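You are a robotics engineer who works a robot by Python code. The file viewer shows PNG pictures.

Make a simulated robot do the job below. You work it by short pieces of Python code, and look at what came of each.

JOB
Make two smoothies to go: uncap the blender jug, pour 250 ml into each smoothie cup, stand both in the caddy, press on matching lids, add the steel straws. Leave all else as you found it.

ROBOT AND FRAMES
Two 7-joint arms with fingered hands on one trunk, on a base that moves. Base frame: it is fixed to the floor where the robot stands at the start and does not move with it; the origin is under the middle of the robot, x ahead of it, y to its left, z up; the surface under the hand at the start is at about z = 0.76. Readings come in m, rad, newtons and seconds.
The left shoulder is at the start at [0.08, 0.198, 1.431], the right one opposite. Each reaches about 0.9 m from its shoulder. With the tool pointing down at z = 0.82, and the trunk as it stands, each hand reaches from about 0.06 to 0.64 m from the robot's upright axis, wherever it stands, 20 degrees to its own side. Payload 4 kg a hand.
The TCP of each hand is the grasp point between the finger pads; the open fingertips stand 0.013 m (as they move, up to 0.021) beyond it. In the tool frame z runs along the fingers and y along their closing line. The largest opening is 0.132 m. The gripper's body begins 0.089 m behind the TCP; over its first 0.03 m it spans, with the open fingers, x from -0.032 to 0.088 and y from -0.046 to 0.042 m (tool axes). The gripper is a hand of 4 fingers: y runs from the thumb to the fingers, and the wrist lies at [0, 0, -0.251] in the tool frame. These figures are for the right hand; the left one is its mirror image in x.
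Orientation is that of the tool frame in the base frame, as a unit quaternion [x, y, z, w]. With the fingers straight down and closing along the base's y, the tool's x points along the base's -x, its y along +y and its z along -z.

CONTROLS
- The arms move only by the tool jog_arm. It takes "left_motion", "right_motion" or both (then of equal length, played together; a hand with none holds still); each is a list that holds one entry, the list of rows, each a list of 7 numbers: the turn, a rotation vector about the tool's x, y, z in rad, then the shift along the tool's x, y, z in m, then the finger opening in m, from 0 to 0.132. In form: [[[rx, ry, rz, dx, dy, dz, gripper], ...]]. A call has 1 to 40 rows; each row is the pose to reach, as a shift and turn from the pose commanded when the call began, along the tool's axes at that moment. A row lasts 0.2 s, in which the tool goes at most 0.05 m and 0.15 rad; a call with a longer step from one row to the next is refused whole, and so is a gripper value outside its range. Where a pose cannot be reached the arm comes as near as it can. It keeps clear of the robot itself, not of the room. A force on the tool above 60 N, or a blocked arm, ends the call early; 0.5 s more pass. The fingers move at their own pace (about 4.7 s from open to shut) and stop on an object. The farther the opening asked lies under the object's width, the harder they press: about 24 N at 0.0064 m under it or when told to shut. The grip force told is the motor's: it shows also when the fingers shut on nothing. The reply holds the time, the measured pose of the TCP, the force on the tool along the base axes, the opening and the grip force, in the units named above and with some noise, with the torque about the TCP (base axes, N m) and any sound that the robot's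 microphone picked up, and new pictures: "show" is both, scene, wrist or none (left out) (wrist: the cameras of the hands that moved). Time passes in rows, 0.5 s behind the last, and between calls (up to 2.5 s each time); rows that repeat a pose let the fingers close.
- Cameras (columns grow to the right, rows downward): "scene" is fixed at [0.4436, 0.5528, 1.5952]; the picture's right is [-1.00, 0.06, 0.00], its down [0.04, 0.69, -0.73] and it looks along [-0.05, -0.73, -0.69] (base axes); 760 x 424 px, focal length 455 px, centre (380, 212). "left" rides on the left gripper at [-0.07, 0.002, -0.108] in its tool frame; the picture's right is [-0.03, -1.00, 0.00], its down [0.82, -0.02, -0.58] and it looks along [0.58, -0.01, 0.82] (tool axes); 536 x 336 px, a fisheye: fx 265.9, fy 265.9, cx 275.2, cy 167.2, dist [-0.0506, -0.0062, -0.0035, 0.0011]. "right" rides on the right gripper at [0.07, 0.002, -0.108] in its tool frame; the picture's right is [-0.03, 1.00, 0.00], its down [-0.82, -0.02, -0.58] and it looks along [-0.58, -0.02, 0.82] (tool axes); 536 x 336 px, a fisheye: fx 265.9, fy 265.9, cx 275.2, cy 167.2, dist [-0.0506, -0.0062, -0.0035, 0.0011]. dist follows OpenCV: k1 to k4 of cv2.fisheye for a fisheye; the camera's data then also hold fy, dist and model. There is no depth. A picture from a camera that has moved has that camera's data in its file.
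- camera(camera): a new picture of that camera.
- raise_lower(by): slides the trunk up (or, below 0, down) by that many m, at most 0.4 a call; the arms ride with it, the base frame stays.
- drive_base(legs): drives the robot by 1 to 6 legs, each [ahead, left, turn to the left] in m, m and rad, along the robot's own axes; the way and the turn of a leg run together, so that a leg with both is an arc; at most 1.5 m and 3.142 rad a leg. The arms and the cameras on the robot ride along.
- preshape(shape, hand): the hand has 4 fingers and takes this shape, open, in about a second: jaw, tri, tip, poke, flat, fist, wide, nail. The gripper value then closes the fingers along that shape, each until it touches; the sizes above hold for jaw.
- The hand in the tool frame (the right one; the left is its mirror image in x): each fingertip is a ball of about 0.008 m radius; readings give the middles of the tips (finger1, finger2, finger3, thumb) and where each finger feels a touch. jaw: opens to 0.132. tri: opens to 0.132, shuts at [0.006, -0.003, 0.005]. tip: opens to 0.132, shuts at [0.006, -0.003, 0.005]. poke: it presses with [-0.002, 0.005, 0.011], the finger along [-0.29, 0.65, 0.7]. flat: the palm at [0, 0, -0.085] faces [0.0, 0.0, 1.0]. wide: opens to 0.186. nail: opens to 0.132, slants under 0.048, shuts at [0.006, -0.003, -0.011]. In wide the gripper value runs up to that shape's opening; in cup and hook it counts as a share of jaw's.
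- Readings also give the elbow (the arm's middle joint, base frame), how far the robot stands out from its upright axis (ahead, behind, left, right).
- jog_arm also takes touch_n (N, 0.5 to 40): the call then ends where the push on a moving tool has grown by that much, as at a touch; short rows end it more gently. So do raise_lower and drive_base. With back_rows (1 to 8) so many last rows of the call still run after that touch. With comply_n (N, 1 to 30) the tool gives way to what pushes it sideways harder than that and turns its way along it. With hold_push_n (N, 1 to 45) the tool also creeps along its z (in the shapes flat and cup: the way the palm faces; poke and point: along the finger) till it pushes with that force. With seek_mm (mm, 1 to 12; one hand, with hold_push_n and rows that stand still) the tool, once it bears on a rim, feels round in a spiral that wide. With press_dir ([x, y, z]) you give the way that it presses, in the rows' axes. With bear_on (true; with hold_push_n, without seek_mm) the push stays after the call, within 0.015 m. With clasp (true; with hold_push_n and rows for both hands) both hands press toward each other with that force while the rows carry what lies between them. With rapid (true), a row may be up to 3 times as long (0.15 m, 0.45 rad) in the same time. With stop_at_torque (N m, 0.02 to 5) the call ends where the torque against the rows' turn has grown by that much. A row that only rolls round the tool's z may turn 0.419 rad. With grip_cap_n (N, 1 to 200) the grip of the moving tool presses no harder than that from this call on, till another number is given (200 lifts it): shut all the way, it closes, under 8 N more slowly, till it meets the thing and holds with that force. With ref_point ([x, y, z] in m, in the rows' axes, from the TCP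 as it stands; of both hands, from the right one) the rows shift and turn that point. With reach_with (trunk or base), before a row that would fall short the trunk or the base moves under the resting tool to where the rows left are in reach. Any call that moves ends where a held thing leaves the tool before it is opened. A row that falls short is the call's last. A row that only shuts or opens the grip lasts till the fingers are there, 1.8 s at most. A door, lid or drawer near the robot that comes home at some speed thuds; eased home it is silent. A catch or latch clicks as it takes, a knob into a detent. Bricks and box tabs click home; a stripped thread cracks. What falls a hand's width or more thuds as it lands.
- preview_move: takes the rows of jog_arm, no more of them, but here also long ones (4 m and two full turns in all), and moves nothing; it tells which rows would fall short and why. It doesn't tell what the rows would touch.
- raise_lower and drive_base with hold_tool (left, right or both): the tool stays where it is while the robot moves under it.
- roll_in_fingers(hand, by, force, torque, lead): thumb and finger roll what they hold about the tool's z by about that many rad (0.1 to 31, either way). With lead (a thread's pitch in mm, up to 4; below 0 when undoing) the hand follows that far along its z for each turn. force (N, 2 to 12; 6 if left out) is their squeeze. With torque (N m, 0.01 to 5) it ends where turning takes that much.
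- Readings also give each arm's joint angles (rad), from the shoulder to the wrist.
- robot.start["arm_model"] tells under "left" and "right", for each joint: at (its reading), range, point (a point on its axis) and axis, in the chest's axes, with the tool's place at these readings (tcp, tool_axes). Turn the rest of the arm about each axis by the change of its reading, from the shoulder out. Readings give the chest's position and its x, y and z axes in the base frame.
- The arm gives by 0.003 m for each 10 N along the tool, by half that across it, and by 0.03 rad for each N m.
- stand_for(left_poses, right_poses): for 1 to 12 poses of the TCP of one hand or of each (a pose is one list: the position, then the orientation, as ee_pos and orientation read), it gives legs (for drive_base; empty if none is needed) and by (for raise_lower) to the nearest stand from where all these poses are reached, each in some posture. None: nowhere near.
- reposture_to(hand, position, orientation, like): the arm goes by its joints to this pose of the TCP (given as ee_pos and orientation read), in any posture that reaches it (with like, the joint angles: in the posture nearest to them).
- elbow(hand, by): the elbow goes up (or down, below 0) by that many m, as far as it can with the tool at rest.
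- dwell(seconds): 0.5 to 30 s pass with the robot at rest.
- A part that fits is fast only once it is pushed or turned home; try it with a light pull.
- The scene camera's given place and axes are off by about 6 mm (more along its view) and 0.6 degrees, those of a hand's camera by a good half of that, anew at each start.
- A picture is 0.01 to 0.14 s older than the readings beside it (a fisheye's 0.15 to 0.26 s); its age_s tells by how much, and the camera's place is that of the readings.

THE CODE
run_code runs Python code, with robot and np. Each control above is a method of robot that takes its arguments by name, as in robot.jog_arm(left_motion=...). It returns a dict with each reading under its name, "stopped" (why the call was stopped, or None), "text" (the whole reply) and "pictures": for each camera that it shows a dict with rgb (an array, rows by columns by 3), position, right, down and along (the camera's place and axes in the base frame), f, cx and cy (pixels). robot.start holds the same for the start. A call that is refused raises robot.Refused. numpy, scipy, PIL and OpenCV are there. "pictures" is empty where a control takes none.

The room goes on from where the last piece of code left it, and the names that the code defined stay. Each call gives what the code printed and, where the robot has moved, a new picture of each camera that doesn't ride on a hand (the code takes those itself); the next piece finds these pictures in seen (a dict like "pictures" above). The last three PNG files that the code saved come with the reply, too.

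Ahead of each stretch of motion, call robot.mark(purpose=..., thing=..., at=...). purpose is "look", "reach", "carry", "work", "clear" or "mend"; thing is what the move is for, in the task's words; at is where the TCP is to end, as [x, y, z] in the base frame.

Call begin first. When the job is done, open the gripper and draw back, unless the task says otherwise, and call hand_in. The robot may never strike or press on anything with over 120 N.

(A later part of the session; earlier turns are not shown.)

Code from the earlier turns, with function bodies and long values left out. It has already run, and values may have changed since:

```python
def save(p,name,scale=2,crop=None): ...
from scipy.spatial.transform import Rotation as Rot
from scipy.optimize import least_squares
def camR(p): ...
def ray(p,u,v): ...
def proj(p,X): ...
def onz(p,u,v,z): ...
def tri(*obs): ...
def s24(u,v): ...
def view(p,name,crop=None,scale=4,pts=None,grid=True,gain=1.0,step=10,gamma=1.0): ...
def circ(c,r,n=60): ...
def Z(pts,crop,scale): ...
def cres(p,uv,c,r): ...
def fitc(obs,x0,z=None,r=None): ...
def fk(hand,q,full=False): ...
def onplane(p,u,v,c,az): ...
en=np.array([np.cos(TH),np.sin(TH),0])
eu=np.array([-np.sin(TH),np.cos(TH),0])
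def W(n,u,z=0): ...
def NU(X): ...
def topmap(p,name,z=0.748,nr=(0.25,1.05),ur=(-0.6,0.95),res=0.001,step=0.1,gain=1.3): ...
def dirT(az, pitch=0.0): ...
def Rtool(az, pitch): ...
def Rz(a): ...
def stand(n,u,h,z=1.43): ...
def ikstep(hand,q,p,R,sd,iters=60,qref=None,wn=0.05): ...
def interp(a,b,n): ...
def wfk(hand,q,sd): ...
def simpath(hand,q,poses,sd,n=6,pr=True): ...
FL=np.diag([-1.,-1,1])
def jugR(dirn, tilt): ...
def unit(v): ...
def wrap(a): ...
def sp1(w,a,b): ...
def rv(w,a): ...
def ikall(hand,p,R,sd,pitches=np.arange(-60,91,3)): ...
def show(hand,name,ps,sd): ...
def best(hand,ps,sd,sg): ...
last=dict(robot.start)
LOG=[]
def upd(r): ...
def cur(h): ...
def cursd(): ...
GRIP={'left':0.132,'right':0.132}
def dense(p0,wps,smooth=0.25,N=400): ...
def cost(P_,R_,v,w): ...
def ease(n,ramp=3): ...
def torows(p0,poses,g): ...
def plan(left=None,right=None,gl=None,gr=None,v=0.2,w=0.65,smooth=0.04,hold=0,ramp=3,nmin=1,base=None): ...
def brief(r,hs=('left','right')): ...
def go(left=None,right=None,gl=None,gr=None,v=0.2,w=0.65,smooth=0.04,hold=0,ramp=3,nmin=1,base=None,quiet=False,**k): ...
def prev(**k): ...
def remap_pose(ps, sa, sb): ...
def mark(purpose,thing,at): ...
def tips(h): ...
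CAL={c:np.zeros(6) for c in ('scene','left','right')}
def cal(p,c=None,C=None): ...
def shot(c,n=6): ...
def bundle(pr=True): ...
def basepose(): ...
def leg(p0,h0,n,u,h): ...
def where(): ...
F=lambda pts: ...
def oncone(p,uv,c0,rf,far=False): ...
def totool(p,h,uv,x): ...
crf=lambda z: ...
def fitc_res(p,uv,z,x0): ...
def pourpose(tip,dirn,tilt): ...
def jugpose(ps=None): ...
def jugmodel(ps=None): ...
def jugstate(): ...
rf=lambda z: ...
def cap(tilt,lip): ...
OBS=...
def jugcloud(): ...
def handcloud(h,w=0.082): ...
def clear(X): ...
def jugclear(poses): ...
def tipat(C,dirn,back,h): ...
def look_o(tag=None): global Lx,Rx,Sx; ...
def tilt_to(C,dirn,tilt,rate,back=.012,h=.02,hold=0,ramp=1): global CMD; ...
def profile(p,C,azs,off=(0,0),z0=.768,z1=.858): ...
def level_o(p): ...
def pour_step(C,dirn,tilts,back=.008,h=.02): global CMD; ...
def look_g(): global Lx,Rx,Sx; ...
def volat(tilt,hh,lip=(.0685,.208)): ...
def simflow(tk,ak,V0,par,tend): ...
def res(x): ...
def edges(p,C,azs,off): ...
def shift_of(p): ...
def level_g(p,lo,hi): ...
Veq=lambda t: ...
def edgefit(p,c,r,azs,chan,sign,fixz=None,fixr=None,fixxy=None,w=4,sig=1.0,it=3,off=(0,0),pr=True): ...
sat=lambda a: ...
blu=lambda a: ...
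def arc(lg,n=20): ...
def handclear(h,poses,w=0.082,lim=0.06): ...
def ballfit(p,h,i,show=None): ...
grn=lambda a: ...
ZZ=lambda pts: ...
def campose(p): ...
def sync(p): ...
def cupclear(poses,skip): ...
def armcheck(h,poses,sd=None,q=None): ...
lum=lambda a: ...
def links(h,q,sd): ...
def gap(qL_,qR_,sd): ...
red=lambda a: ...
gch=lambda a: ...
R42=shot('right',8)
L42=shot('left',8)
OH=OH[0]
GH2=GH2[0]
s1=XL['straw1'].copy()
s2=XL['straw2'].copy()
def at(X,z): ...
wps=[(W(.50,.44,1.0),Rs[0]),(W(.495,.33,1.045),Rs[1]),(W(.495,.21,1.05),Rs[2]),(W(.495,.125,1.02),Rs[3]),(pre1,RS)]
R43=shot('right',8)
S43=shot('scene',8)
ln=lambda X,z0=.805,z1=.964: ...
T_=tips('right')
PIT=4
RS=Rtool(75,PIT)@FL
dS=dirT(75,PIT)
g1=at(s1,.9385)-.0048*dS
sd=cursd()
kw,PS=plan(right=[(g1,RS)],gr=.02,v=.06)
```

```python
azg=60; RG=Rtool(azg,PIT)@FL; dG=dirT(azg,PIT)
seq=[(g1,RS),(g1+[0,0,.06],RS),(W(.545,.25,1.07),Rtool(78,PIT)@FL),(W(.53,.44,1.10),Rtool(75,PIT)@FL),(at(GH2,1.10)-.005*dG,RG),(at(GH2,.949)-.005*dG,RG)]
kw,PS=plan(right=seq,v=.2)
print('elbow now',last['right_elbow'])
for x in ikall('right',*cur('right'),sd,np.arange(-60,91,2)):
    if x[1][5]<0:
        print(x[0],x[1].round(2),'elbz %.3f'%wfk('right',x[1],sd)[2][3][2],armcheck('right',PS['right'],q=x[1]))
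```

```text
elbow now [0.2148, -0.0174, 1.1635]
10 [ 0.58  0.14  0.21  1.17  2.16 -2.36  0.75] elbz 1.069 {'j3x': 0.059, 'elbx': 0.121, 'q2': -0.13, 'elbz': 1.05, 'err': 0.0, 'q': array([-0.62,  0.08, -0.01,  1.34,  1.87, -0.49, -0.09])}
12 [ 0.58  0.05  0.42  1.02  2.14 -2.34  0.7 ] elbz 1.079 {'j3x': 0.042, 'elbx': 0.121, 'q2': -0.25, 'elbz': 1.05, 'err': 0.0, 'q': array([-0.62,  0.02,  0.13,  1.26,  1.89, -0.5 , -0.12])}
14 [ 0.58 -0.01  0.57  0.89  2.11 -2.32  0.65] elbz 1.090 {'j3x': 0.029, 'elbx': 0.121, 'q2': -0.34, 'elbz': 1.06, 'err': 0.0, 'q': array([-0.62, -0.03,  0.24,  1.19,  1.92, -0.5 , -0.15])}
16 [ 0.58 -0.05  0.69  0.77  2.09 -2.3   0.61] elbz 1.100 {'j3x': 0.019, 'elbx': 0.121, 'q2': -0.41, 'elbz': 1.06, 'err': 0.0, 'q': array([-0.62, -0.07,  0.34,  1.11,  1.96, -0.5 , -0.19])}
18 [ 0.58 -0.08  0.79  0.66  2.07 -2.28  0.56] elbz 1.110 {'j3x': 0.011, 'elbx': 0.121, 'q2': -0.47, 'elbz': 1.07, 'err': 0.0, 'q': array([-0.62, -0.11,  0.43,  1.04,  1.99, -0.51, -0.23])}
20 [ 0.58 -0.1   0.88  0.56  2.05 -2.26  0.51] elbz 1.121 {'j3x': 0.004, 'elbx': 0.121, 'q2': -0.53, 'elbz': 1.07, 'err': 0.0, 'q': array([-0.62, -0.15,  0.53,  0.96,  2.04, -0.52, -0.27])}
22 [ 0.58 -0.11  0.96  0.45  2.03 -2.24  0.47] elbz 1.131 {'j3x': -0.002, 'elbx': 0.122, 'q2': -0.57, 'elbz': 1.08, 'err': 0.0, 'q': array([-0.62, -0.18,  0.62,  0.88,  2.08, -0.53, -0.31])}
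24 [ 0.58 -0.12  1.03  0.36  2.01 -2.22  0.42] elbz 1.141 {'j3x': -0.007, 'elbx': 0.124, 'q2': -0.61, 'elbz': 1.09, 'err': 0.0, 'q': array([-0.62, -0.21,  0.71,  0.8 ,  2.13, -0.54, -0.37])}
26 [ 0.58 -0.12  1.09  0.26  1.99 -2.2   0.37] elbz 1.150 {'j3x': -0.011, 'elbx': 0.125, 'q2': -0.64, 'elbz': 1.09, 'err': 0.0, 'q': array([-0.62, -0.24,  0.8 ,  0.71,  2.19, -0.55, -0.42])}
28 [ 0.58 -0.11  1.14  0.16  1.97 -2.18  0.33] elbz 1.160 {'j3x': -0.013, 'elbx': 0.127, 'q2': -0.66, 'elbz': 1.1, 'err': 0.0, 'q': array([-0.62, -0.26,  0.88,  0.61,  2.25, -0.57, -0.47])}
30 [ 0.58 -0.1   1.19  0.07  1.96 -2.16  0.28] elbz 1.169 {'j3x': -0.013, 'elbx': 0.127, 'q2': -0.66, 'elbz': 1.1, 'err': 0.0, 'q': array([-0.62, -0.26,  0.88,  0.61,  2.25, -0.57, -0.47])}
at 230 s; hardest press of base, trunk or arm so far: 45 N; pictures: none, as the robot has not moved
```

```python
mark('reach','first steel straw',g1)
r=upd(robot.elbow(hand='right',by=-0.08)); brief(r,['right'])
r=go(right=[(g1,RS)],gr=lambda s:.036+(.02-.036)*s,v=.07)
R44=shot('right',8); S44=shot('scene',8)
T_=tips('right'); print(NU(T_.mean(0)),NU(s1))
view(cal(R44),'a.png',(190,40,350,330),4,gain=1.4,pts=[ln(s1),ln(s2),T_])
view(cal(S44),'b.png',(270,230,360,320),11,pts=[T_,ln(s1)],gain=1.5)
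```

```text
t 231.0 stopped: None
  right NU [0.5    0.1401 0.9493] w 0.0356 gf 0.0 F [-1.0, -0.1, -0.6] T [-0.02, -0.01, 0.0] q [ 0.58 -0.1   1.16  0.13  1.96 -2.17  0.31]
  + hardest press of base, trunk or arm so far 45 N
  + stops so far 2
t 232.6 stopped: None
  right NU [0.5094 0.1826 0.9366] w 0.0207 gf 0.0 F [0.3, -0.6, 0.2] T [-0.02, -0.01, -0.03] q [ 0.5   0.01  0.92  0.11  2.14 -2.15  0.19]
  + right joints allow a turn about the tool's z of [2.793, -3.491]
  + hardest press of base, trunk or arm so far 45 N
  + stops so far 2
[0.5104 0.1876 0.9364] [0.511  0.1854 0.9642]
at 233 s; hardest press of base, trunk or arm so far: 45 N; pictures: scene, a.png, b.png
```

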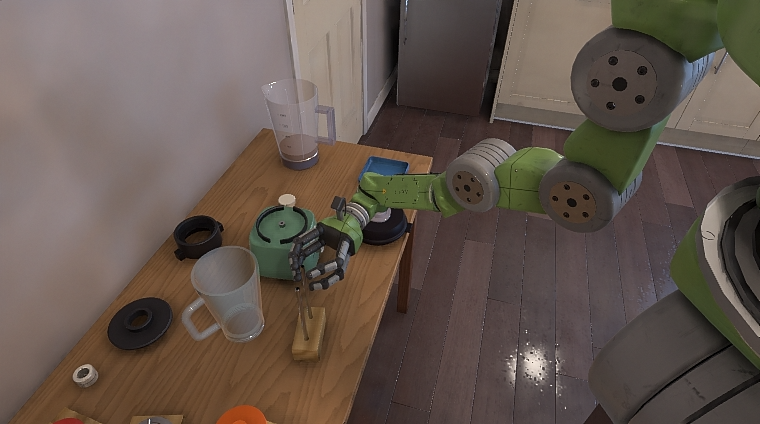

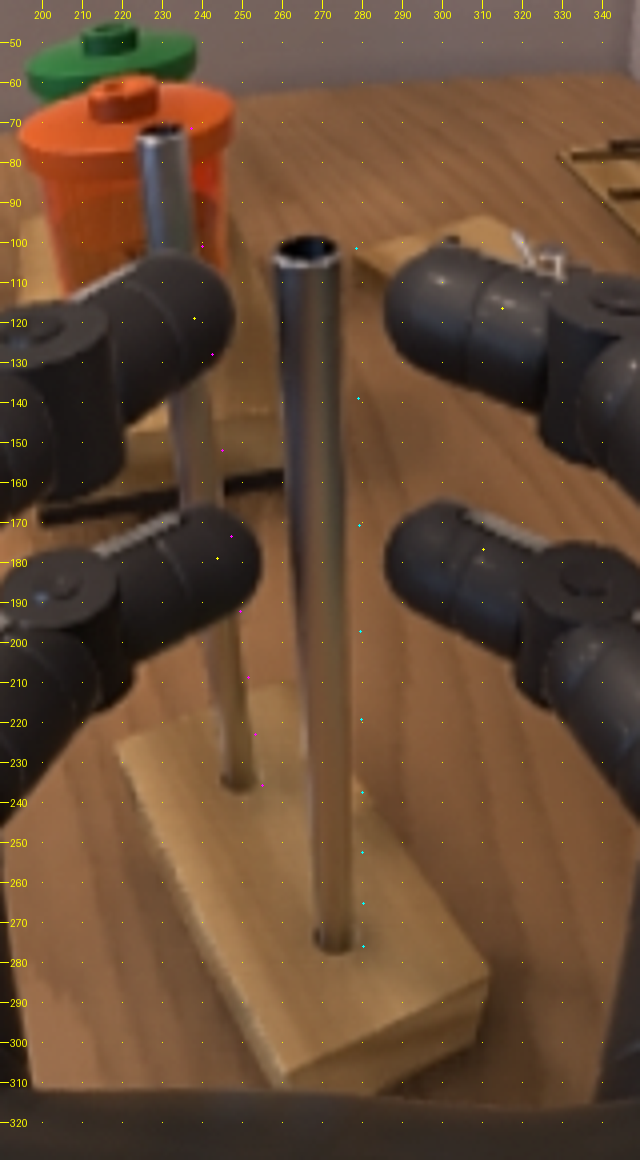

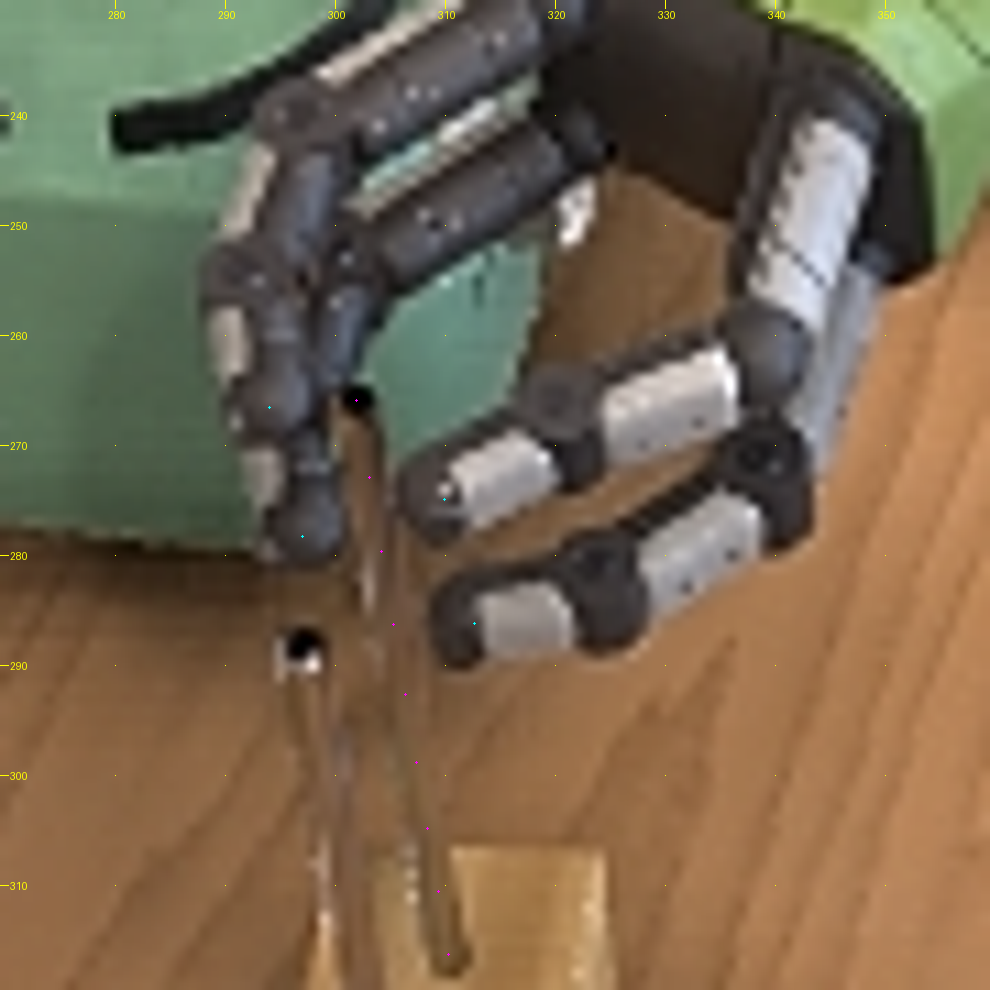

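```python
sd=cursd(); p0=cur('right')[0]
for dz in (0,.04):
 for back in (0,.04):
  sd2=(sd[0]+[0,0,dz]-back*en,sd[1])
  for azg in (62,68,72,76):
    RG=Rtool(azg,PIT)@FL; dG=dirT(azg,PIT)
    seq=[(p0+[0,0,.06],RS),(W(.55,.23,1.05),Rtool(78,PIT)@FL),(W(.55,.40,1.10),Rtool(78,PIT)@FL),(at(GH2,1.098)-.005*dG,RG),(at(GH2,.955)-.005*dG,RG)]
    kw,PS=plan(right=seq,v=.2); print(dz,back,azg,armcheck('right',PS['right'][4:],sd=sd2))
for i,x in enumerate(LOG):
    if 'right_joint angles' in x:
        q=np.array(x['right_joint angles']); pts=fk('right',q,True)[2]
        if pts[2][0]<0.02: print(i,x['t'],q.round(2),pts[2].round(3),pts[3].round(3),x.get('stopped'),x.get('hardest press of base, trunk or arm so far'))
```

```text
0 0 62 {'j3x': -0.009, 'elbx': 0.131, 'q2': -0.63, 'elbz': 1.11, 'err': 0.0, 'q': array([-0.6 , -0.27,  0.93,  0.58,  2.19, -0.62, -0.4 ])}
0 0 68 {'j3x': -0.001, 'elbx': 0.145, 'q2': -0.55, 'elbz': 1.12, 'err': 0.0, 'q': array([-0.54, -0.21,  0.97,  0.44,  2.15, -0.81, -0.3 ])}
0 0 72 {'j3x': 0.005, 'elbx': 0.156, 'q2': -0.49, 'elbz': 1.12, 'err': 0.0, 'q': array([-0.5 , -0.16,  0.96,  0.37,  2.12, -0.92, -0.25])}
0 0 76 {'j3x': 0.012, 'elbx': 0.168, 'q2': -0.43, 'elbz': 1.13, 'err': 0.0, 'q': array([-0.47, -0.09,  0.93,  0.31,  2.11, -1.04, -0.2 ])}
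0 0.04 62 {'j3x': 0.017, 'elbx': 0.161, 'q2': -0.42, 'elbz': 1.11, 'err': 0.0, 'q': array([-0.54, -0.11,  0.85,  0.48,  2.18, -0.69, -0.37])}
0 0.04 68 {'j3x': 0.028, 'elbx': 0.178, 'q2': -0.33, 'elbz': 1.12, 'err': 0.0, 'q': array([-0.49, -0.02,  0.85,  0.36,  2.15, -0.87, -0.29])}
0 0.04 72 {'j3x': 0.037, 'elbx': 0.19, 'q2': -0.27, 'elbz': 1.13, 'err': 0.0, 'q': array([-0.46,  0.05,  0.81,  0.3 ,  2.13, -0.98, -0.24])}
0 0.04 76 {'j3x': 0.046, 'elbx': 0.204, 'q2': -0.21, 'elbz': 1.14, 'err': 0.0, 'q': array([-0.43,  0.13,  0.75,  0.24,  2.12, -1.09, -0.21])}
0.04 0 62 {'j3x': -0.0, 'elbx': 0.136, 'q2': -0.55, 'elbz': 1.14, 'err': 0.0, 'q': array([-0.6 , -0.14,  0.77,  0.5 ,  2.36, -0.69, -0.57])}
0.04 0 68 {'j3x': 0.008, 'elbx': 0.151, 'q2': -0.48, 'elbz': 1.15, 'err': 0.0, 'q': array([-0.54, -0.08,  0.79,  0.37,  2.28, -0.86, -0.45])}
0.04 0 72 {'j3x': 0.015, 'elbx': 0.163, 'q2': -0.42, 'elbz': 1.15, 'err': 0.0, 'q': array([-0.5 , -0.01,  0.76,  0.31,  2.24, -0.97, -0.38])}
0.04 0 76 {'j3x': 0.021, 'elbx': 0.175, 'q2': -0.36, 'elbz': 1.16, 'err': 0.0, 'q': array([-0.47,  0.07,  0.71,  0.26,  2.21, -1.08, -0.33])}
0.04 0.04 62 {'j3x': 0.026, 'elbx': 0.167, 'q2': -0.35, 'elbz': 1.14, 'err': 0.0, 'q': array([-0.54,  0.04,  0.64,  0.42,  2.34, -0.75, -0.53])}
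0.04 0.04 68 {'j3x': 0.037, 'elbx': 0.184, 'q2': -0.27, 'elbz': 1.15, 'err': 0.0, 'q': array([-0.49,  0.14,  0.61,  0.31,  2.28, -0.92, -0.43])}
0.04 0.04 72 {'j3x': 0.046, 'elbx': 0.197, 'q2': -0.21, 'elbz': 1.16, 'err': 0.0, 'q': array([-0.46,  0.22,  0.55,  0.26,  2.25, -1.03, -0.38])}
0.04 0.04 76 {'j3x': 0.056, 'elbx': 0.211, 'q2': -0.15, 'elbz': 1.17, 'err': 0.0, 'q': array([-0.43,  0.33,  0.46,  0.21,  2.23, -1.14, -0.34])}
9 26.7 [-0.87 -0.88  1.17  1.56  0.66 -2.17 -0.13] [-0.004 -0.296 -0.107] [ 0.049 -0.233 -0.258] None None
10 28.6 [-0.87 -0.86  1.12  1.54  0.63 -2.12 -0.17] [-0.003 -0.294 -0.11 ] [ 0.048 -0.234 -0.262] stopped in row 7 (right hand): the force on the tool changed by as much as was asked; the commanded pose now lies on the row's line, as far along as the tool got None
11 30.0 [-0.87 -0.86  1.12  1.55  0.63 -2.11 -0.17] [-0.003 -0.295 -0.11 ] [ 0.048 -0.235 -0.262] None None
12 33.0 [-0.08 -1.    1.04  2.07  1.04 -2.44 -0.96] [-0.062 -0.208 -0.091] [-0.018 -0.205 -0.257] stopped in row 9 (right hand): the arm was blocked (arm near the robot's body); the commanded pose is now the measured one None
13 35.1 [-0.08 -1.    1.04  2.07  1.05 -2.44 -0.96] [-0.062 -0.208 -0.091] [-0.018 -0.205 -0.257] None None
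57 139.8 [ 0.44 -0.63  0.95  1.44  0.77 -2.18 -1.59] [-0.011 -0.155 -0.135] [ 0.068 -0.192 -0.284] None None
58 141.1 [ 0.44 -0.57  0.83  1.39  0.67 -2.01 -1.69] [-0.003 -0.158 -0.141] [ 0.066 -0.191 -0.295] None None
59 142.6 [ 0.44 -0.57  0.82  1.39  0.67 -2.01 -1.69] [-0.003 -0.158 -0.141] [ 0.066 -0.191 -0.295] None None
60 144.8 [ 0.28 -0.75  0.92  1.52  0.7  -2.08 -1.49] [-0.031 -0.166 -0.123] [ 0.03  -0.184 -0.282] stopped in row 7 (right hand): the arm was blocked (upper arm on the robot's body); the commanded pose is now the measured one 45 N
72 182.5 [-0.33 -0.48  1.21  1.37  1.09 -2.29 -1.39] [ 0.005 -0.222 -0.149] [ 0.136 -0.178 -0.251] None 45 N
73 185.7 [-0.33 -0.47  1.17  1.4   1.08 -2.28 -1.4 ] [ 0.007 -0.222 -0.15 ] [ 0.136 -0.178 -0.255] None 45 N
74 188.1 [-0.33 -0.47  1.17  1.39  1.08 -2.29 -1.39] [ 0.007 -0.222 -0.15 ] [ 0.136 -0.178 -0.255] stopped in row 9 (left hand): the force on the tool changed by as much as was asked; the commanded pose now lies on the row's line, as far along as the tool got 45 N
75 189.8 [-0.33 -0.46  1.16  1.39  1.08 -2.28 -1.4 ] [ 0.008 -0.222 -0.15 ] [ 0.136 -0.178 -0.255] None 45 N
76 191.1 [-0.33 -0.46  1.17  1.39  1.08 -2.28 -1.4 ] [ 0.008 -0.222 -0.15 ] [ 0.137 -0.178 -0.255] None 45 N
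77 192.4 [-0.33 -0.47  1.17  1.4   1.08 -2.29 -1.39] [ 0.007 -0.222 -0.15 ] [ 0.136 -0.178 -0.255] None 45 N
78 194.3 [-0.33 -0.47  1.17  1.39  1.08 -2.28 -1.39] [ 0.007 -0.222 -0.15 ] [ 0.136 -0.178 -0.255] None 45 N
at 233 s; hardest press of base, trunk or arm so far: 45 N; pictures: none, as the robot has not moved
```

```python
mark('reach','first steel straw',cur('right')[0]-.001*dS)
rows=[[0,0,0,0,0,-.001,.016],[0,0,0,0,0,-.001,0],[0,0,0,0,0,-.001,0]]
r=upd(robot.jog_arm(right_motion=[rows],grip_cap_n=12)); GRIP['right']=0; brief(r,['right']); print(last['right_fingertips'])
R45=shot('right',8); S45=shot('scene',8)
T_=tips('right')
view(cal(R45),'a.png',(190,40,350,330),4,gain=1.4)
view(cal(S45),'b.png',(270,230,360,320),11,pts=[T_,ln(s1)],gain=1.5)
```

```text
t 235.1 stopped: None
  right NU [0.509  0.1821 0.9371] w 0.0025 gf 11.4 F [-0.2, -0.2, 1.2] T [-0.13, 0.02, 0.01] q [ 0.5  -0.    0.93  0.14  2.14 -2.15  0.21]
  + left_mean force [-0.2, 0.24, -0.13]
  + right_mean force [0.13, -0.24, 0.43]
  + right_touch [[0.0183, 0.0056, 0.0042], [-0.0183, 0.0057, 0.006], [-0.0182, -0.0031, 0.0062], [0.0176, -0.003, 0.0042]]
  + right joints allow a turn about the tool's z of [2.793, -3.491]
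  + hardest press of base, trunk or arm so far 45 N
  + stops so far 2
[[0.0177, 0.0109, 0.0048], [-0.0181, 0.0091, 0.0049], [-0.0187, -0.008, 0.0055], [0.0188, -0.0085, 0.0057]]
at 235 s; hardest press of base, trunk or arm so far: 45 N; pictures: scene, a.png, b.png
```

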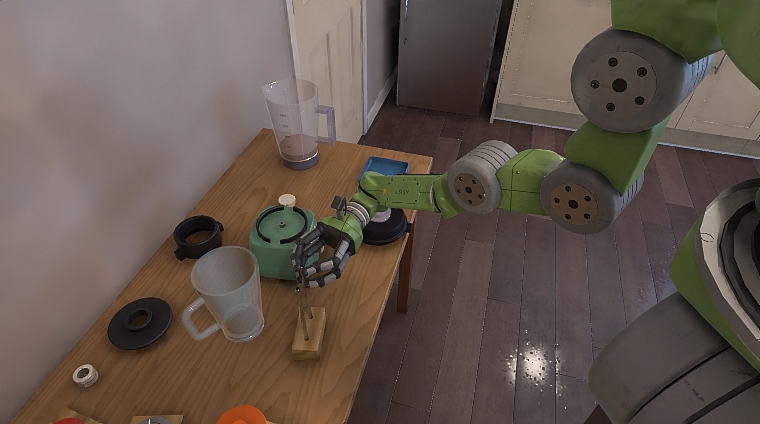

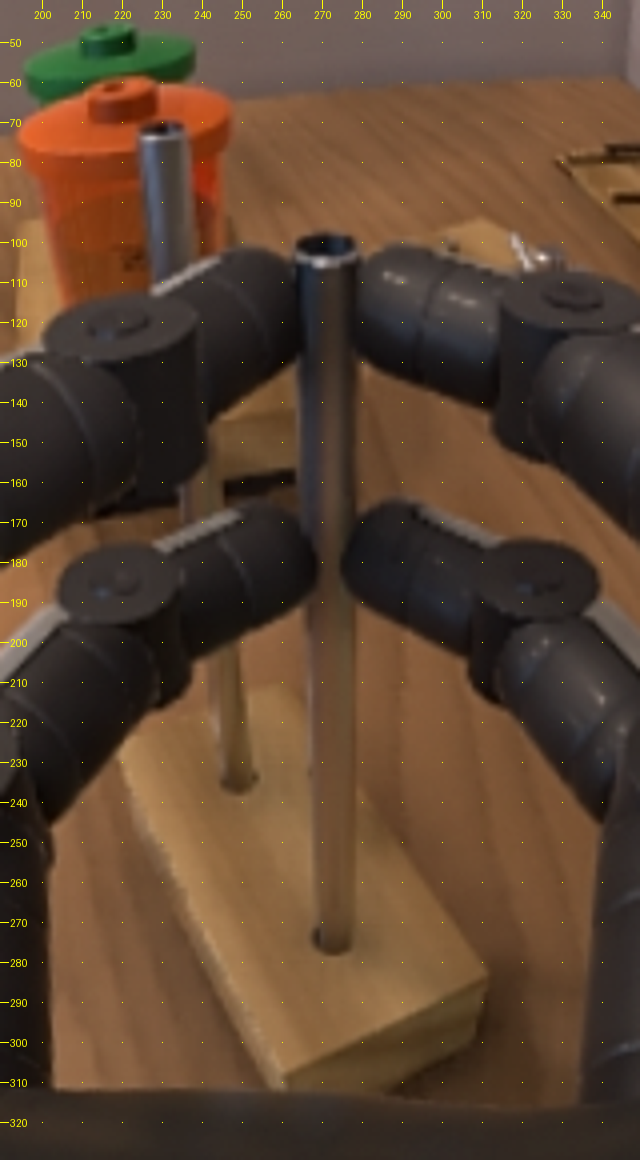

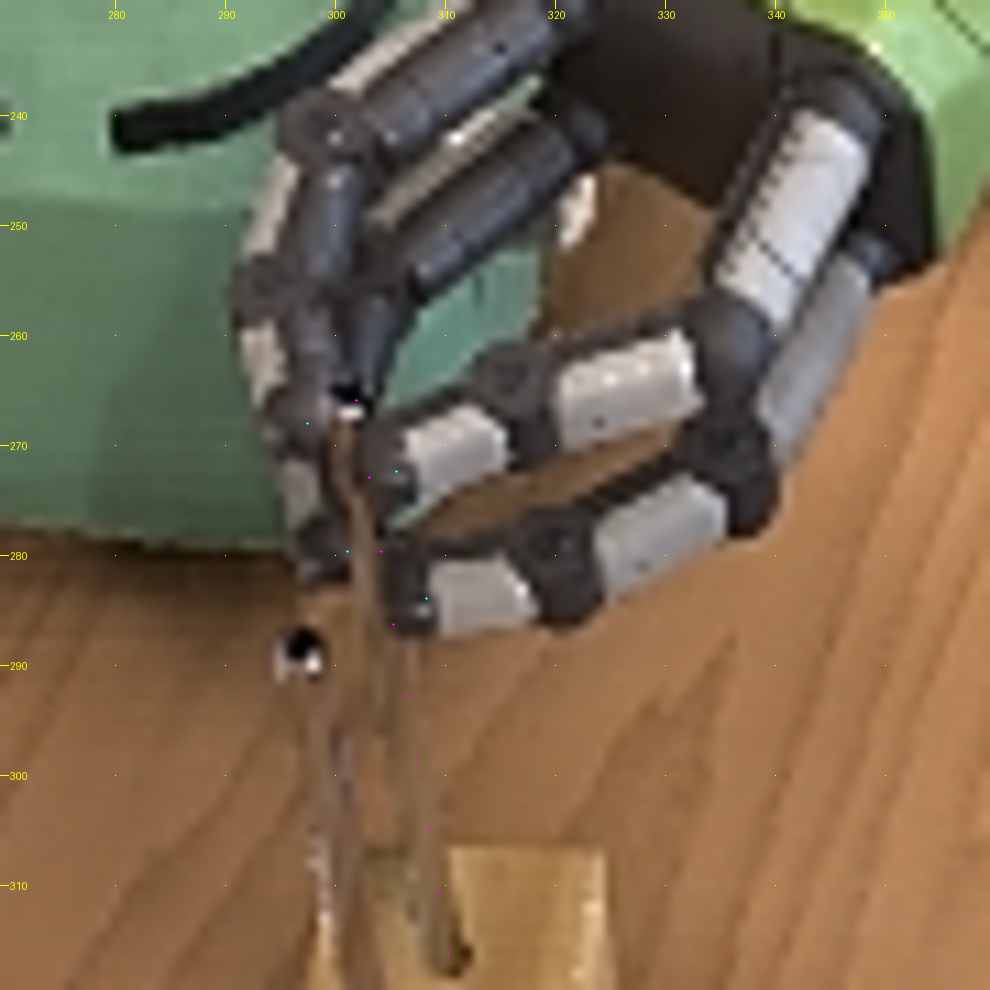

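```python
p0,Rc_=cur('right')
mark('carry','first steel straw to the green cup',at(GH2,1.098))
r=go(right=[(p0+[0,0,.062],Rc_)],v=.06); print(last['right_fingertips'])
R46=shot('right',8); S46=shot('scene',8)
T_=tips('right')
view(cal(R46),'a.png',(190,40,350,330),4,gain=1.4)
view(cal(S46),'b.png',(260,220,360,365),8,pts=[T_,ln(s1,.826,1.026)],gain=1.5)
```

```text
t 237.2 stopped: None
  right NU [0.5092 0.1823 0.9998] w 0.0029 gf 11.5 F [-0.4, -0.2, -0.4] T [-0.01, 0.02, 0.01] q [ 0.5  -0.2   1.12  0.37  2.22 -2.21  0.48]
  + right_touch [[0.0183, 0.005, 0.0032], [-0.0184, 0.0046, 0.0064], [-0.0182, -0.0026, 0.0065], [0.018, -0.002, 0.0031]]
  + right joints allow a turn about the tool's z of [2.618, -3.665]
  + hardest press of base, trunk or arm so far 45 N
  + stops so far 2
[[0.0182, 0.0098, 0.0049], [-0.0181, 0.0091, 0.0049], [-0.0187, -0.008, 0.0055], [0.0188, -0.0085, 0.0057]]
at 237 s; hardest press of base, trunk or arm so far: 45 N; pictures: scene, a.png, b.png
```

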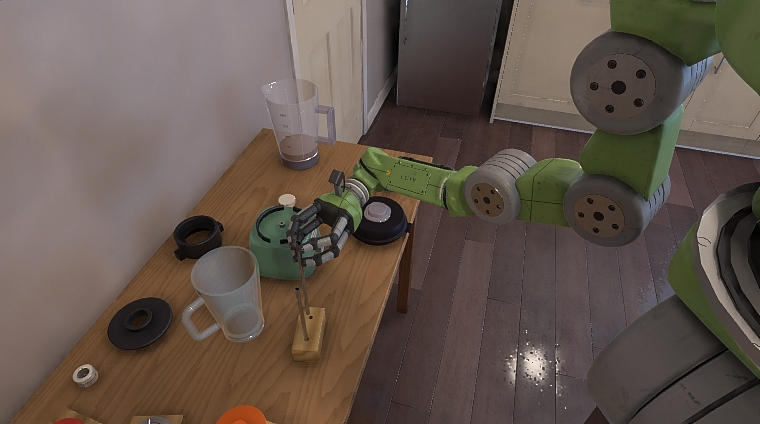

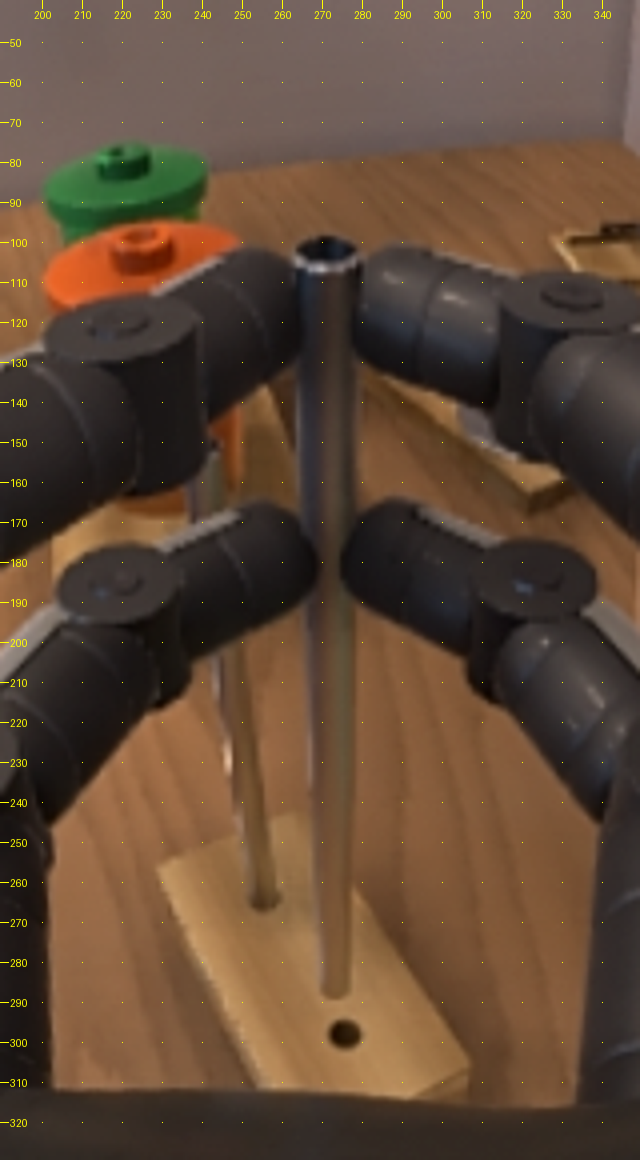

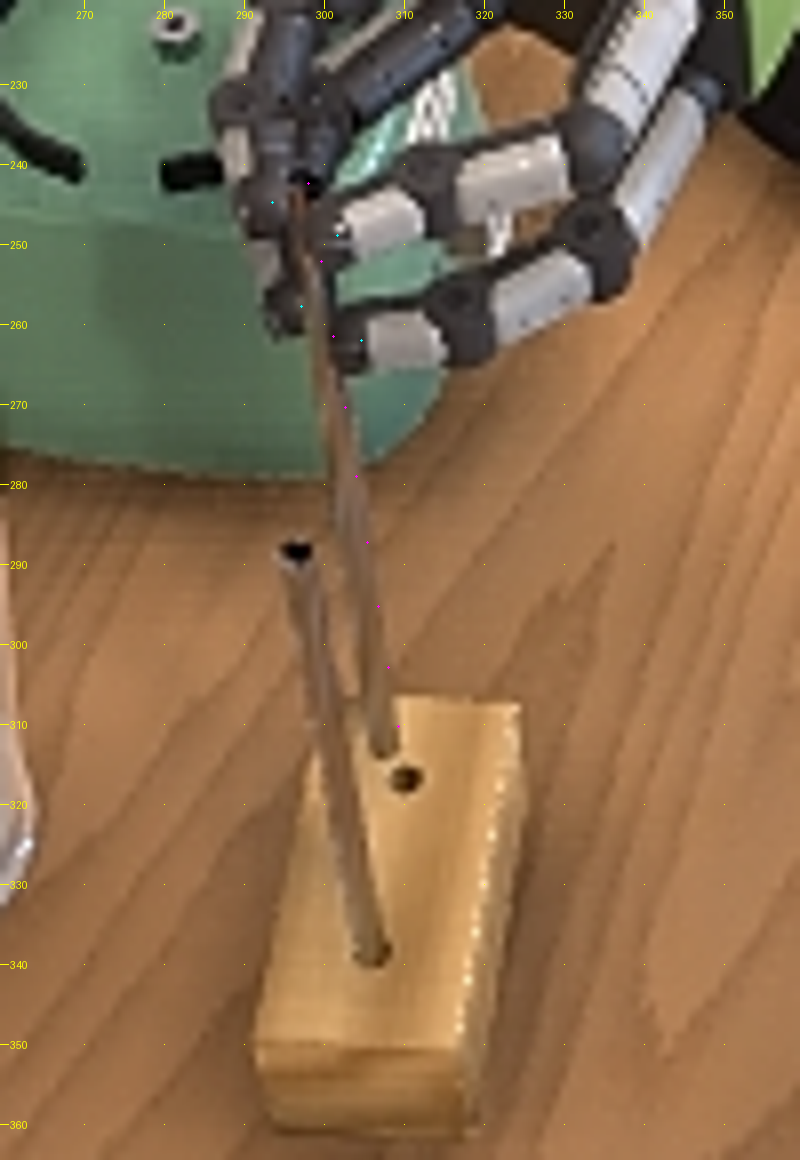

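```python
print(CAL)
a,ea=tri((cal(R46),273.3,286.0),(cal(S46),307.3,312.7)); b,eb=tri((cal(R46),275.5,297.5),(cal(S46),310.2,316.8)); t_,et=tri((cal(R46),271,102.5),(cal(S46),297.4,242.2))
print(NU(a),ea,NU(b),eb,NU(t_),et,np.linalg.norm(a-t_))
```

```text
{'scene': array([-0.0012, -0.0068,  0.0015,  0.0032,  0.0086, -0.0056]), 'left': array([-0.001 , -0.0008,  0.0033, -0.0018,  0.0018,  0.0015]), 'right': array([ 0.0008,  0.0007, -0.0007, -0.0017, -0.001 , -0.0051])}
[0.5084 0.1939 0.8299] [array([ 2.4, -1.4]), array([1.4, 0.2])] [0.5077 0.1887 0.8087] [array([ 1.3, -0.7]), array([0.8, 0.1])] [0.5099 0.1861 1.0262] [array([ 3.9, -2.3]), array([1. , 0.6])] 0.19648379756604165
at 237 s; hardest press of base, trunk or arm so far: 45 N; pictures: none, as the robot has not moved
```

```python
CAL0={k:v.copy() for k,v in CAL.items()}
obsT=[(R43,[(323,117),(318,177),(223,178.5),(213,119)]),(R44,[(303,117.5),(300.5,179),(240,180),(231,119)])]
pairs=[[(R46,273.3,286.0),(S46,307.3,312.7)],[(R46,275.5,297.5),(S46,310.2,316.8),(R44,272.8,273.8),(R43,273.8,216)],[(R46,271,102.5),(S46,297.4,242.2)],
 [(R43,267.7,79.7),(R44,266,102),(S44,301.9,265.7)],[(R43,237.5,50.3),(R44,229.7,72),(S44,297,288.3)],
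 [(R42,269.3,129.5),(L42,228.7,232.7),(R43,224.3,26),(R46,224.7,98.8)],[(R42,313.6,234.8),(L42,256.5,196.8),(R43,219.7,11),(R46,220,77)]]
def res(d):
    C=dict(CAL0); C['right']=d; o=[]
    for p,uv in obsT: o+=list(((proj(cal(p,C=C),p['tips']['right'])-np.array(uv))*.6).ravel())
    for ob in pairs:
        ob=[(cal(p,C=C),u,v) for p,u,v in ob]; X,_=tri(*ob)
        for p,u,v in ob: o+=list(proj(p,X)[0]-[u,v])
    return np.r_[o,(d-CAL0['right'])/np.r_[[.004]*3,[.004]*3]]
s=least_squares(res,CAL0['right'],x_scale=.001); print(s.x.round(4),np.sqrt(np.mean(s.fun**2)),np.sqrt(np.mean(res(CAL0['right'])**2)))
CAL['right']=s.x
XX=[tri(*[(cal(p),u,v) for p,u,v in ob]) for ob in pairs]
for X,e in XX: print(NU(X),e)
Pc,Rc_=campose(R46); eT=Rc_.T@(XX[0][0]-Pc); tT=Rc_.T@(XX[2][0]-Pc); print(eT,tT,np.degrees((eT-tT)/np.linalg.norm(eT-tT)))
```

```text
[ 0.0058  0.0009 -0.0031  0.0009 -0.008  -0.0101] 0.7952881990760335 2.2087123101993185
[0.5107 0.1928 0.8277] [array([ 1.1, -0.6]), array([0.7, 0.1])]
[0.5092 0.1876 0.8066] [array([-0.8, -0. ]), array([0.4, 0.1]), array([ 0.2, -0.7]), array([1.4, 0.2])]
[0.5122 0.1852 1.0259] [array([ 0.2, -0.1]), array([0.1, 0. ])]
[0.5101 0.1862 0.9652] [array([0.3, 1. ]), array([ 0.7, -1.9]), array([0.3, 0.2])]
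[0.4988 0.2356 0.9655] [array([-0.3,  0.7]), array([ 0.7, -1.1]), array([0.1, 0.1])]
[0.5026 0.4614 0.9124] [array([-2.1, -0.1]), array([-0.5, -0.6]), array([-0.5,  0.7]), array([ 0.2, -1.2])]
[0.5028 0.5656 0.9133] [array([-0.5, -0. ]), array([-0.4, -0.3]), array([-0.5,  0.3]), array([ 0.5, -0.5])]
[-0.1692  0.0016  0.0229] [0.0281 0.0052 0.0019] [-56.9664  -1.0304   6.0478]
at 237 s; hardest press of base, trunk or arm so far: 45 N; pictures: none, as the robot has not moved
```

```python
def strawR(ax,az):
    R0_=Rtool(az,0)@FL; a=R0_@unit(ax); c=np.cross(a,[0,0,-1.]); return Rot.from_rotvec(unit(c)*np.arcsin(np.linalg.norm(c)))*Rot.from_matrix(R0_)
AX1=unit([-1,-.0157,.0998]); E1=np.array([0,.0012,.0048])+AX1*.171
RG=strawR(AX1,70).as_matrix()
GHt=W(.5040,.5645,.912); OHt=W(.5035,.4605,.912)
pg=GHt+[0,0,.011]-RG@E1
p0,Rc_=cur('right')
wps=[(W(.545,.215,1.055),strawR(AX1,77).as_matrix()),(W(.55,.37,1.112),strawR(AX1,78).as_matrix()),(pg+[0,0,.014]-.02*eu,RG),(pg,RG)]
kw,PS=plan(right=wps,v=.16,smooth=.05)
ob=OBS.pop('straw1',None)
print(len(PS['right']),armcheck('right',PS['right']),handclear('right',PS['right'],.03))
cl=[clear(np.array([p+R@(E1-AX1*s) for s in np.linspace(0,.17,12)])) for p,R in PS['right']]; print({k:round(min(c[k] for c in cl),3) for k in cl[0] if min(c[k] for c in cl)<.06})
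ac=armcheck('right',PS['right']); print(gap(np.array(last['left_joint angles']),ac['q'],cursd()))
ac2=armcheck('right',[(pg-[0,0,z],RG) for z in np.linspace(0,.15,10)],q=ac['q']); print(ac2,gap(np.array(last['left_joint angles']),ac2['q'],cursd()))
t=robot.preview_move(**kw)['text']; print(t)
if t.startswith('every') and ac['j3x']>-.008:
    mark('carry','first steel straw to the green cup',pg)
    r=go(right=wps,v=.16,smooth=.05)
    R47=shot('right',8); L47=shot('left',8)
    P_,R_=cur('right'); e=P_+R_@E1
    view(cal(R47),'a.png',(220,240,330,325),10,gain=1.5,pts=[circ(GHt,.0068,24),circ(e,.004,16)])
    view(cal(L47),'b.png',(205,165,305,335),7,gain=1.5,pts=[circ(GHt,.0068,24),circ(e,.004,16),np.array([GHt+[0,0,z] for z in np.linspace(0,.2,21)])])
```

```text
17 {'j3x': -0.003, 'elbx': 0.14, 'q2': -0.55, 'elbz': 1.14, 'err': 0.0, 'q': array([-0.52, -0.48,  1.38,  0.69,  1.6 , -0.81,  0.35])} {'straw2': 0.033, 'jar': 0.058}
{'ocup': np.float64(0.036), 'gcup': np.float64(0.023), 'straw2': np.float64(0.036), 'jar': np.float64(0.047), 'block1': np.float64(0.028), 'block2': np.float64(0.029), 'gboss': np.float64(0.012), 'oboss': np.float64(0.029)}
(0.095, (6, 6), 'wall', 0.094)
{'j3x': 0.012, 'elbx': 0.146, 'q2': -0.48, 'elbz': 1.1, 'err': 0.0, 'q': array([-0.52, -0.17,  0.82,  0.6 ,  2.01, -0.82, -0.17])} (0.107, (6, 6), 'wall', 0.094)
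every row is in reach
right fingertips at the last pose, as now bent (base frame): [[0.669, 0.363, 1.112], [0.668, 0.36, 1.076], [0.654, 0.371, 1.075], [0.655, 0.374, 1.111]]
t 241.6 stopped: None
  right NU [0.5009 0.5609 1.0936] w 0.0021 gf 12.0 F [-0.3, -0.1, -0.6] T [0.01, 0.0, 0.0] q [-0.52 -0.48  1.34  0.74  1.59 -0.82  0.36]
  + right_touch [[0.018, 0.0051, 0.0027], [-0.0177, 0.0044, 0.0057], [-0.0175, -0.0024, 0.0055], [0.0178, -0.0031, 0.0046]]
  + right joints allow a turn about the tool's z of [2.793, -3.665]
  + hardest press of base, trunk or arm so far 45 N
  + stops so far 2
at 242 s; hardest press of base, trunk or arm so far: 45 N; pictures: scene, a.png, b.png
```

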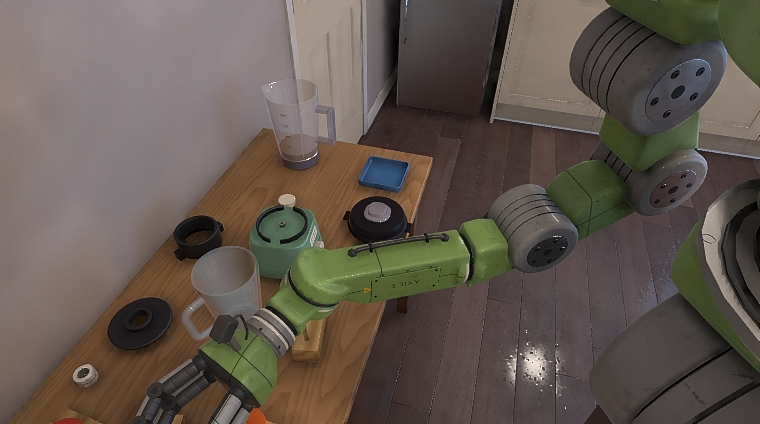

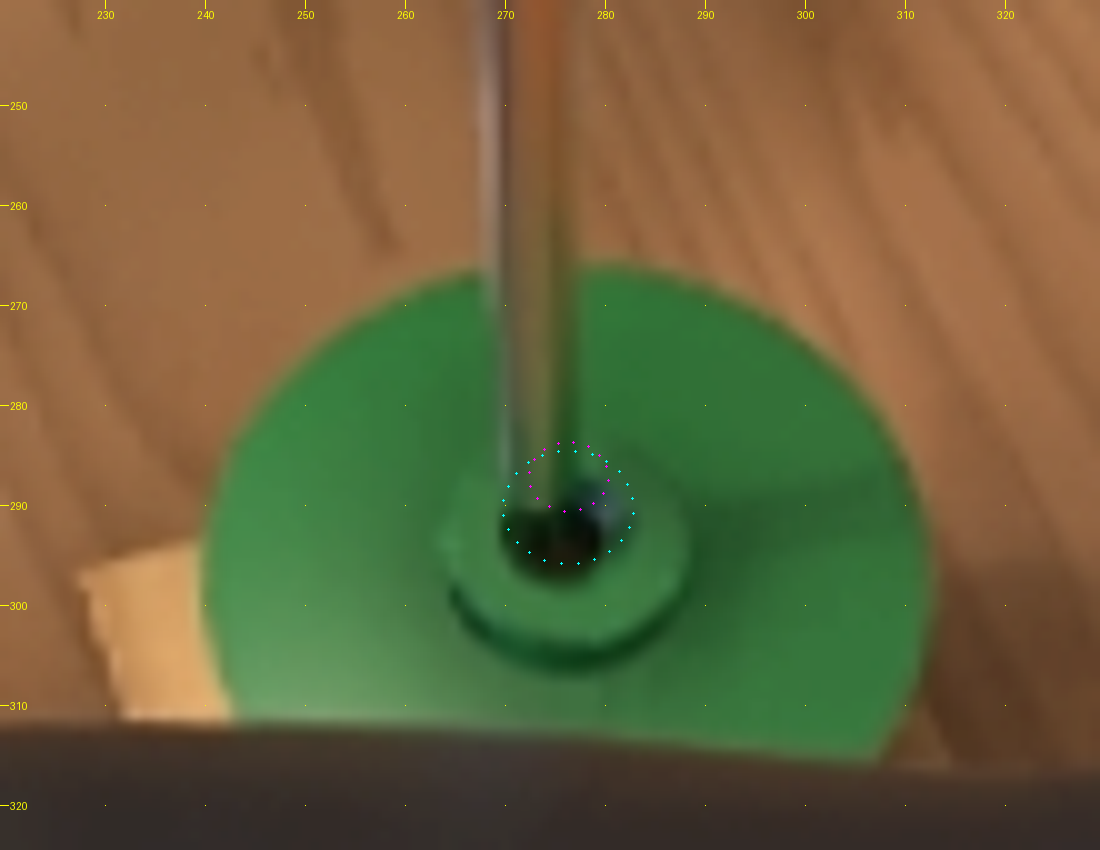

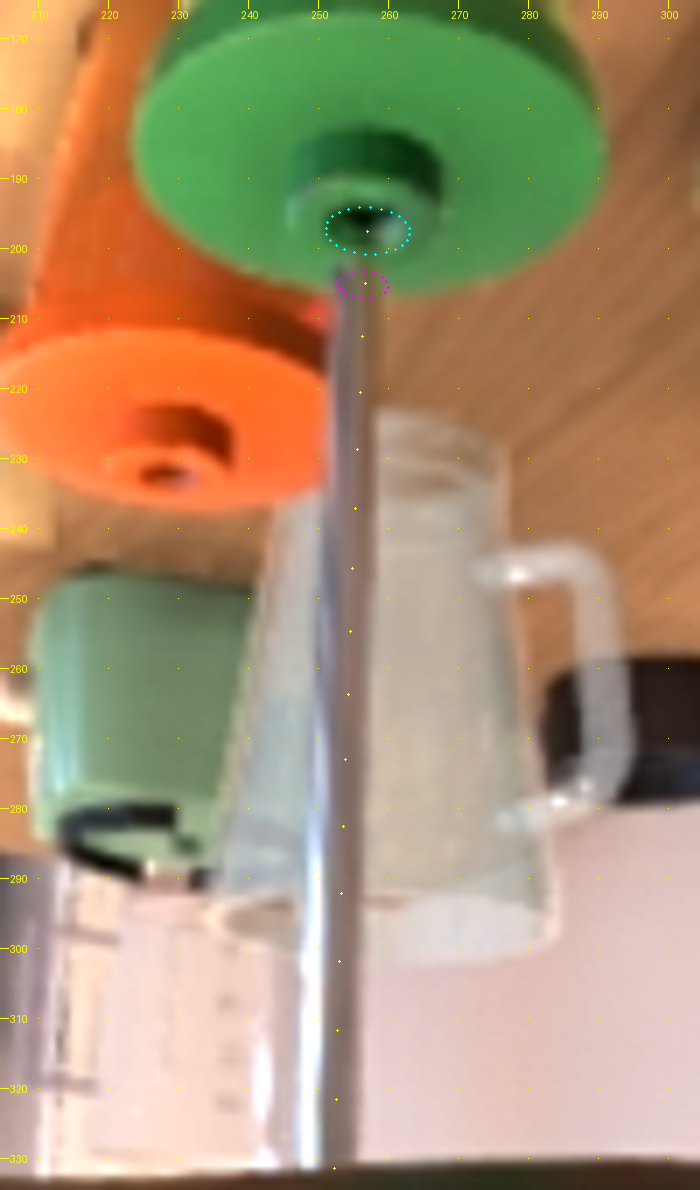

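```python
a,ea=tri((cal(R47),273.2,287.3),(cal(L47),255.3,203.6)); b,eb=tri((cal(R47),275.9,293.0),(cal(L47),256.6,196.8))
print(NU(a),ea,NU(b),eb,NU(b-a))
view(cal(L47),'b.png',(235,180,280,225),20,gain=1.5,step=5,pts=[circ(a,.004,16),circ(b,.0068,24)])
view(cal(R47),'a.png',(255,270,300,315),20,gain=1.8,step=5,pts=[circ(a,.004,16),circ(b,.0068,24),circ(b,.0125,32)])
```

```text
[0.5014 0.5653 0.9213] [array([ 0.4, -0.3]), array([-0.5, -0.1])] [0.5034 0.5626 0.9097] [array([ 0.6, -0.4]), array([-0.6, -0.2])] [ 0.0021 -0.0028 -0.0116]
at 242 s; hardest press of base, trunk or arm so far: 45 N; pictures: b.png, a.png
```

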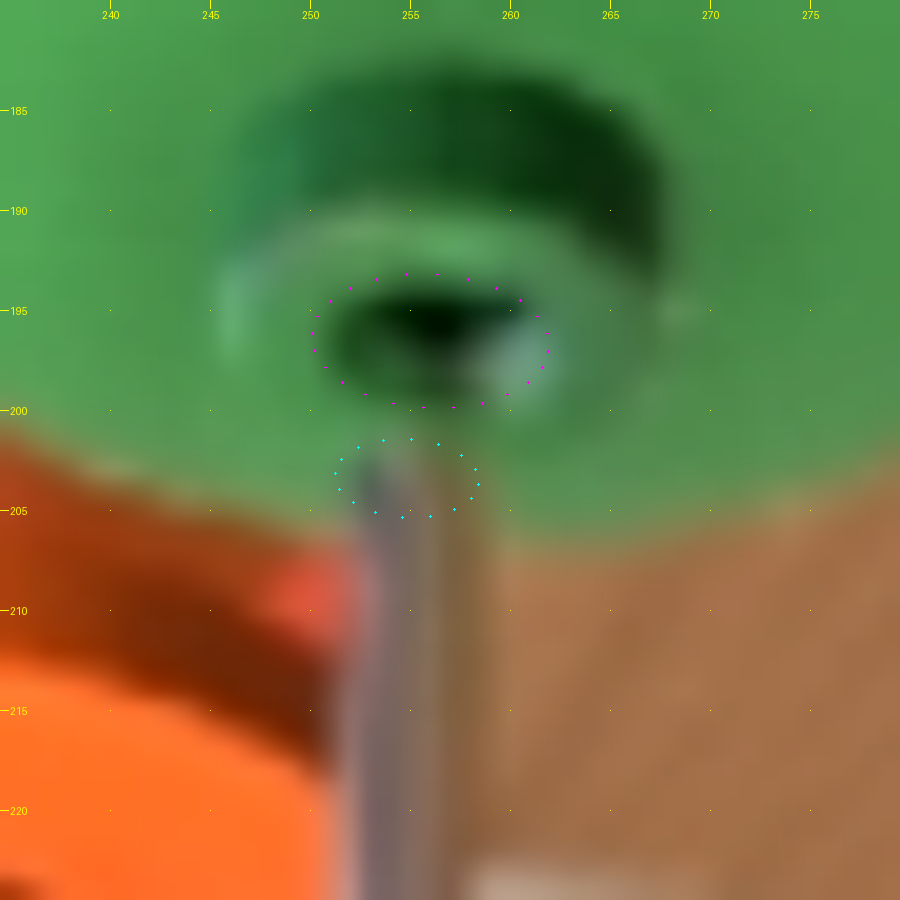

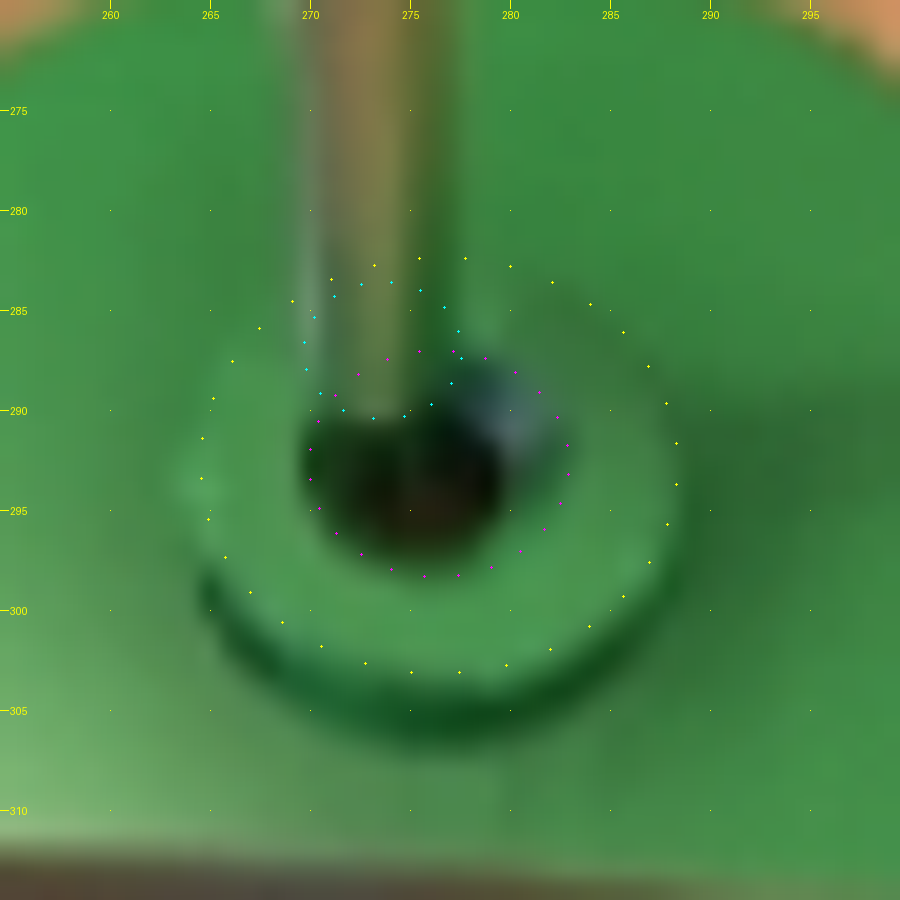

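```python
p0,Rc_=cur('right')
d=0.0021*en-0.0028*eu
mark('work','first steel straw into the green lid',p0+d-[0,0,.14])
r=go(right=[(p0+d-[0,0,.005],Rc_),(p0+d-[0,0,.032],Rc_)],v=.018,smooth=.003,touch_n=2)
R48=shot('right',8); L48=shot('left',8)
view(cal(R48),'a.png',(190,60,350,330),4,gain=1.5)
view(cal(L48),'b.png',(205,165,305,335),7,gain=1.5,pts=[np.array([GHt+[0,0,z] for z in np.linspace(0,.2,21)])])
```

```text
t 244.7 stopped: None
  right NU [0.5012 0.5572 1.0607] w 0.0021 gf 11.9 F [1.0, 0.6, 0.3] T [-0.02, 0.03, 0.0] q [-0.51 -0.42  1.23  0.73  1.67 -0.82  0.26]
  + right_touch [[0.018, 0.0053, 0.0028], [-0.0181, 0.0042, 0.0058], [-0.0186, -0.0037, 0.006], [0.0178, -0.003, 0.0045]]
  + right joints allow a turn about the tool's z of [2.967, -3.665]
  + hardest press of base, trunk or arm so far 45 N
  + stops so far 2
at 245 s; hardest press of base, trunk or arm so far: 45 N; pictures: scene, a.png, b.png
```

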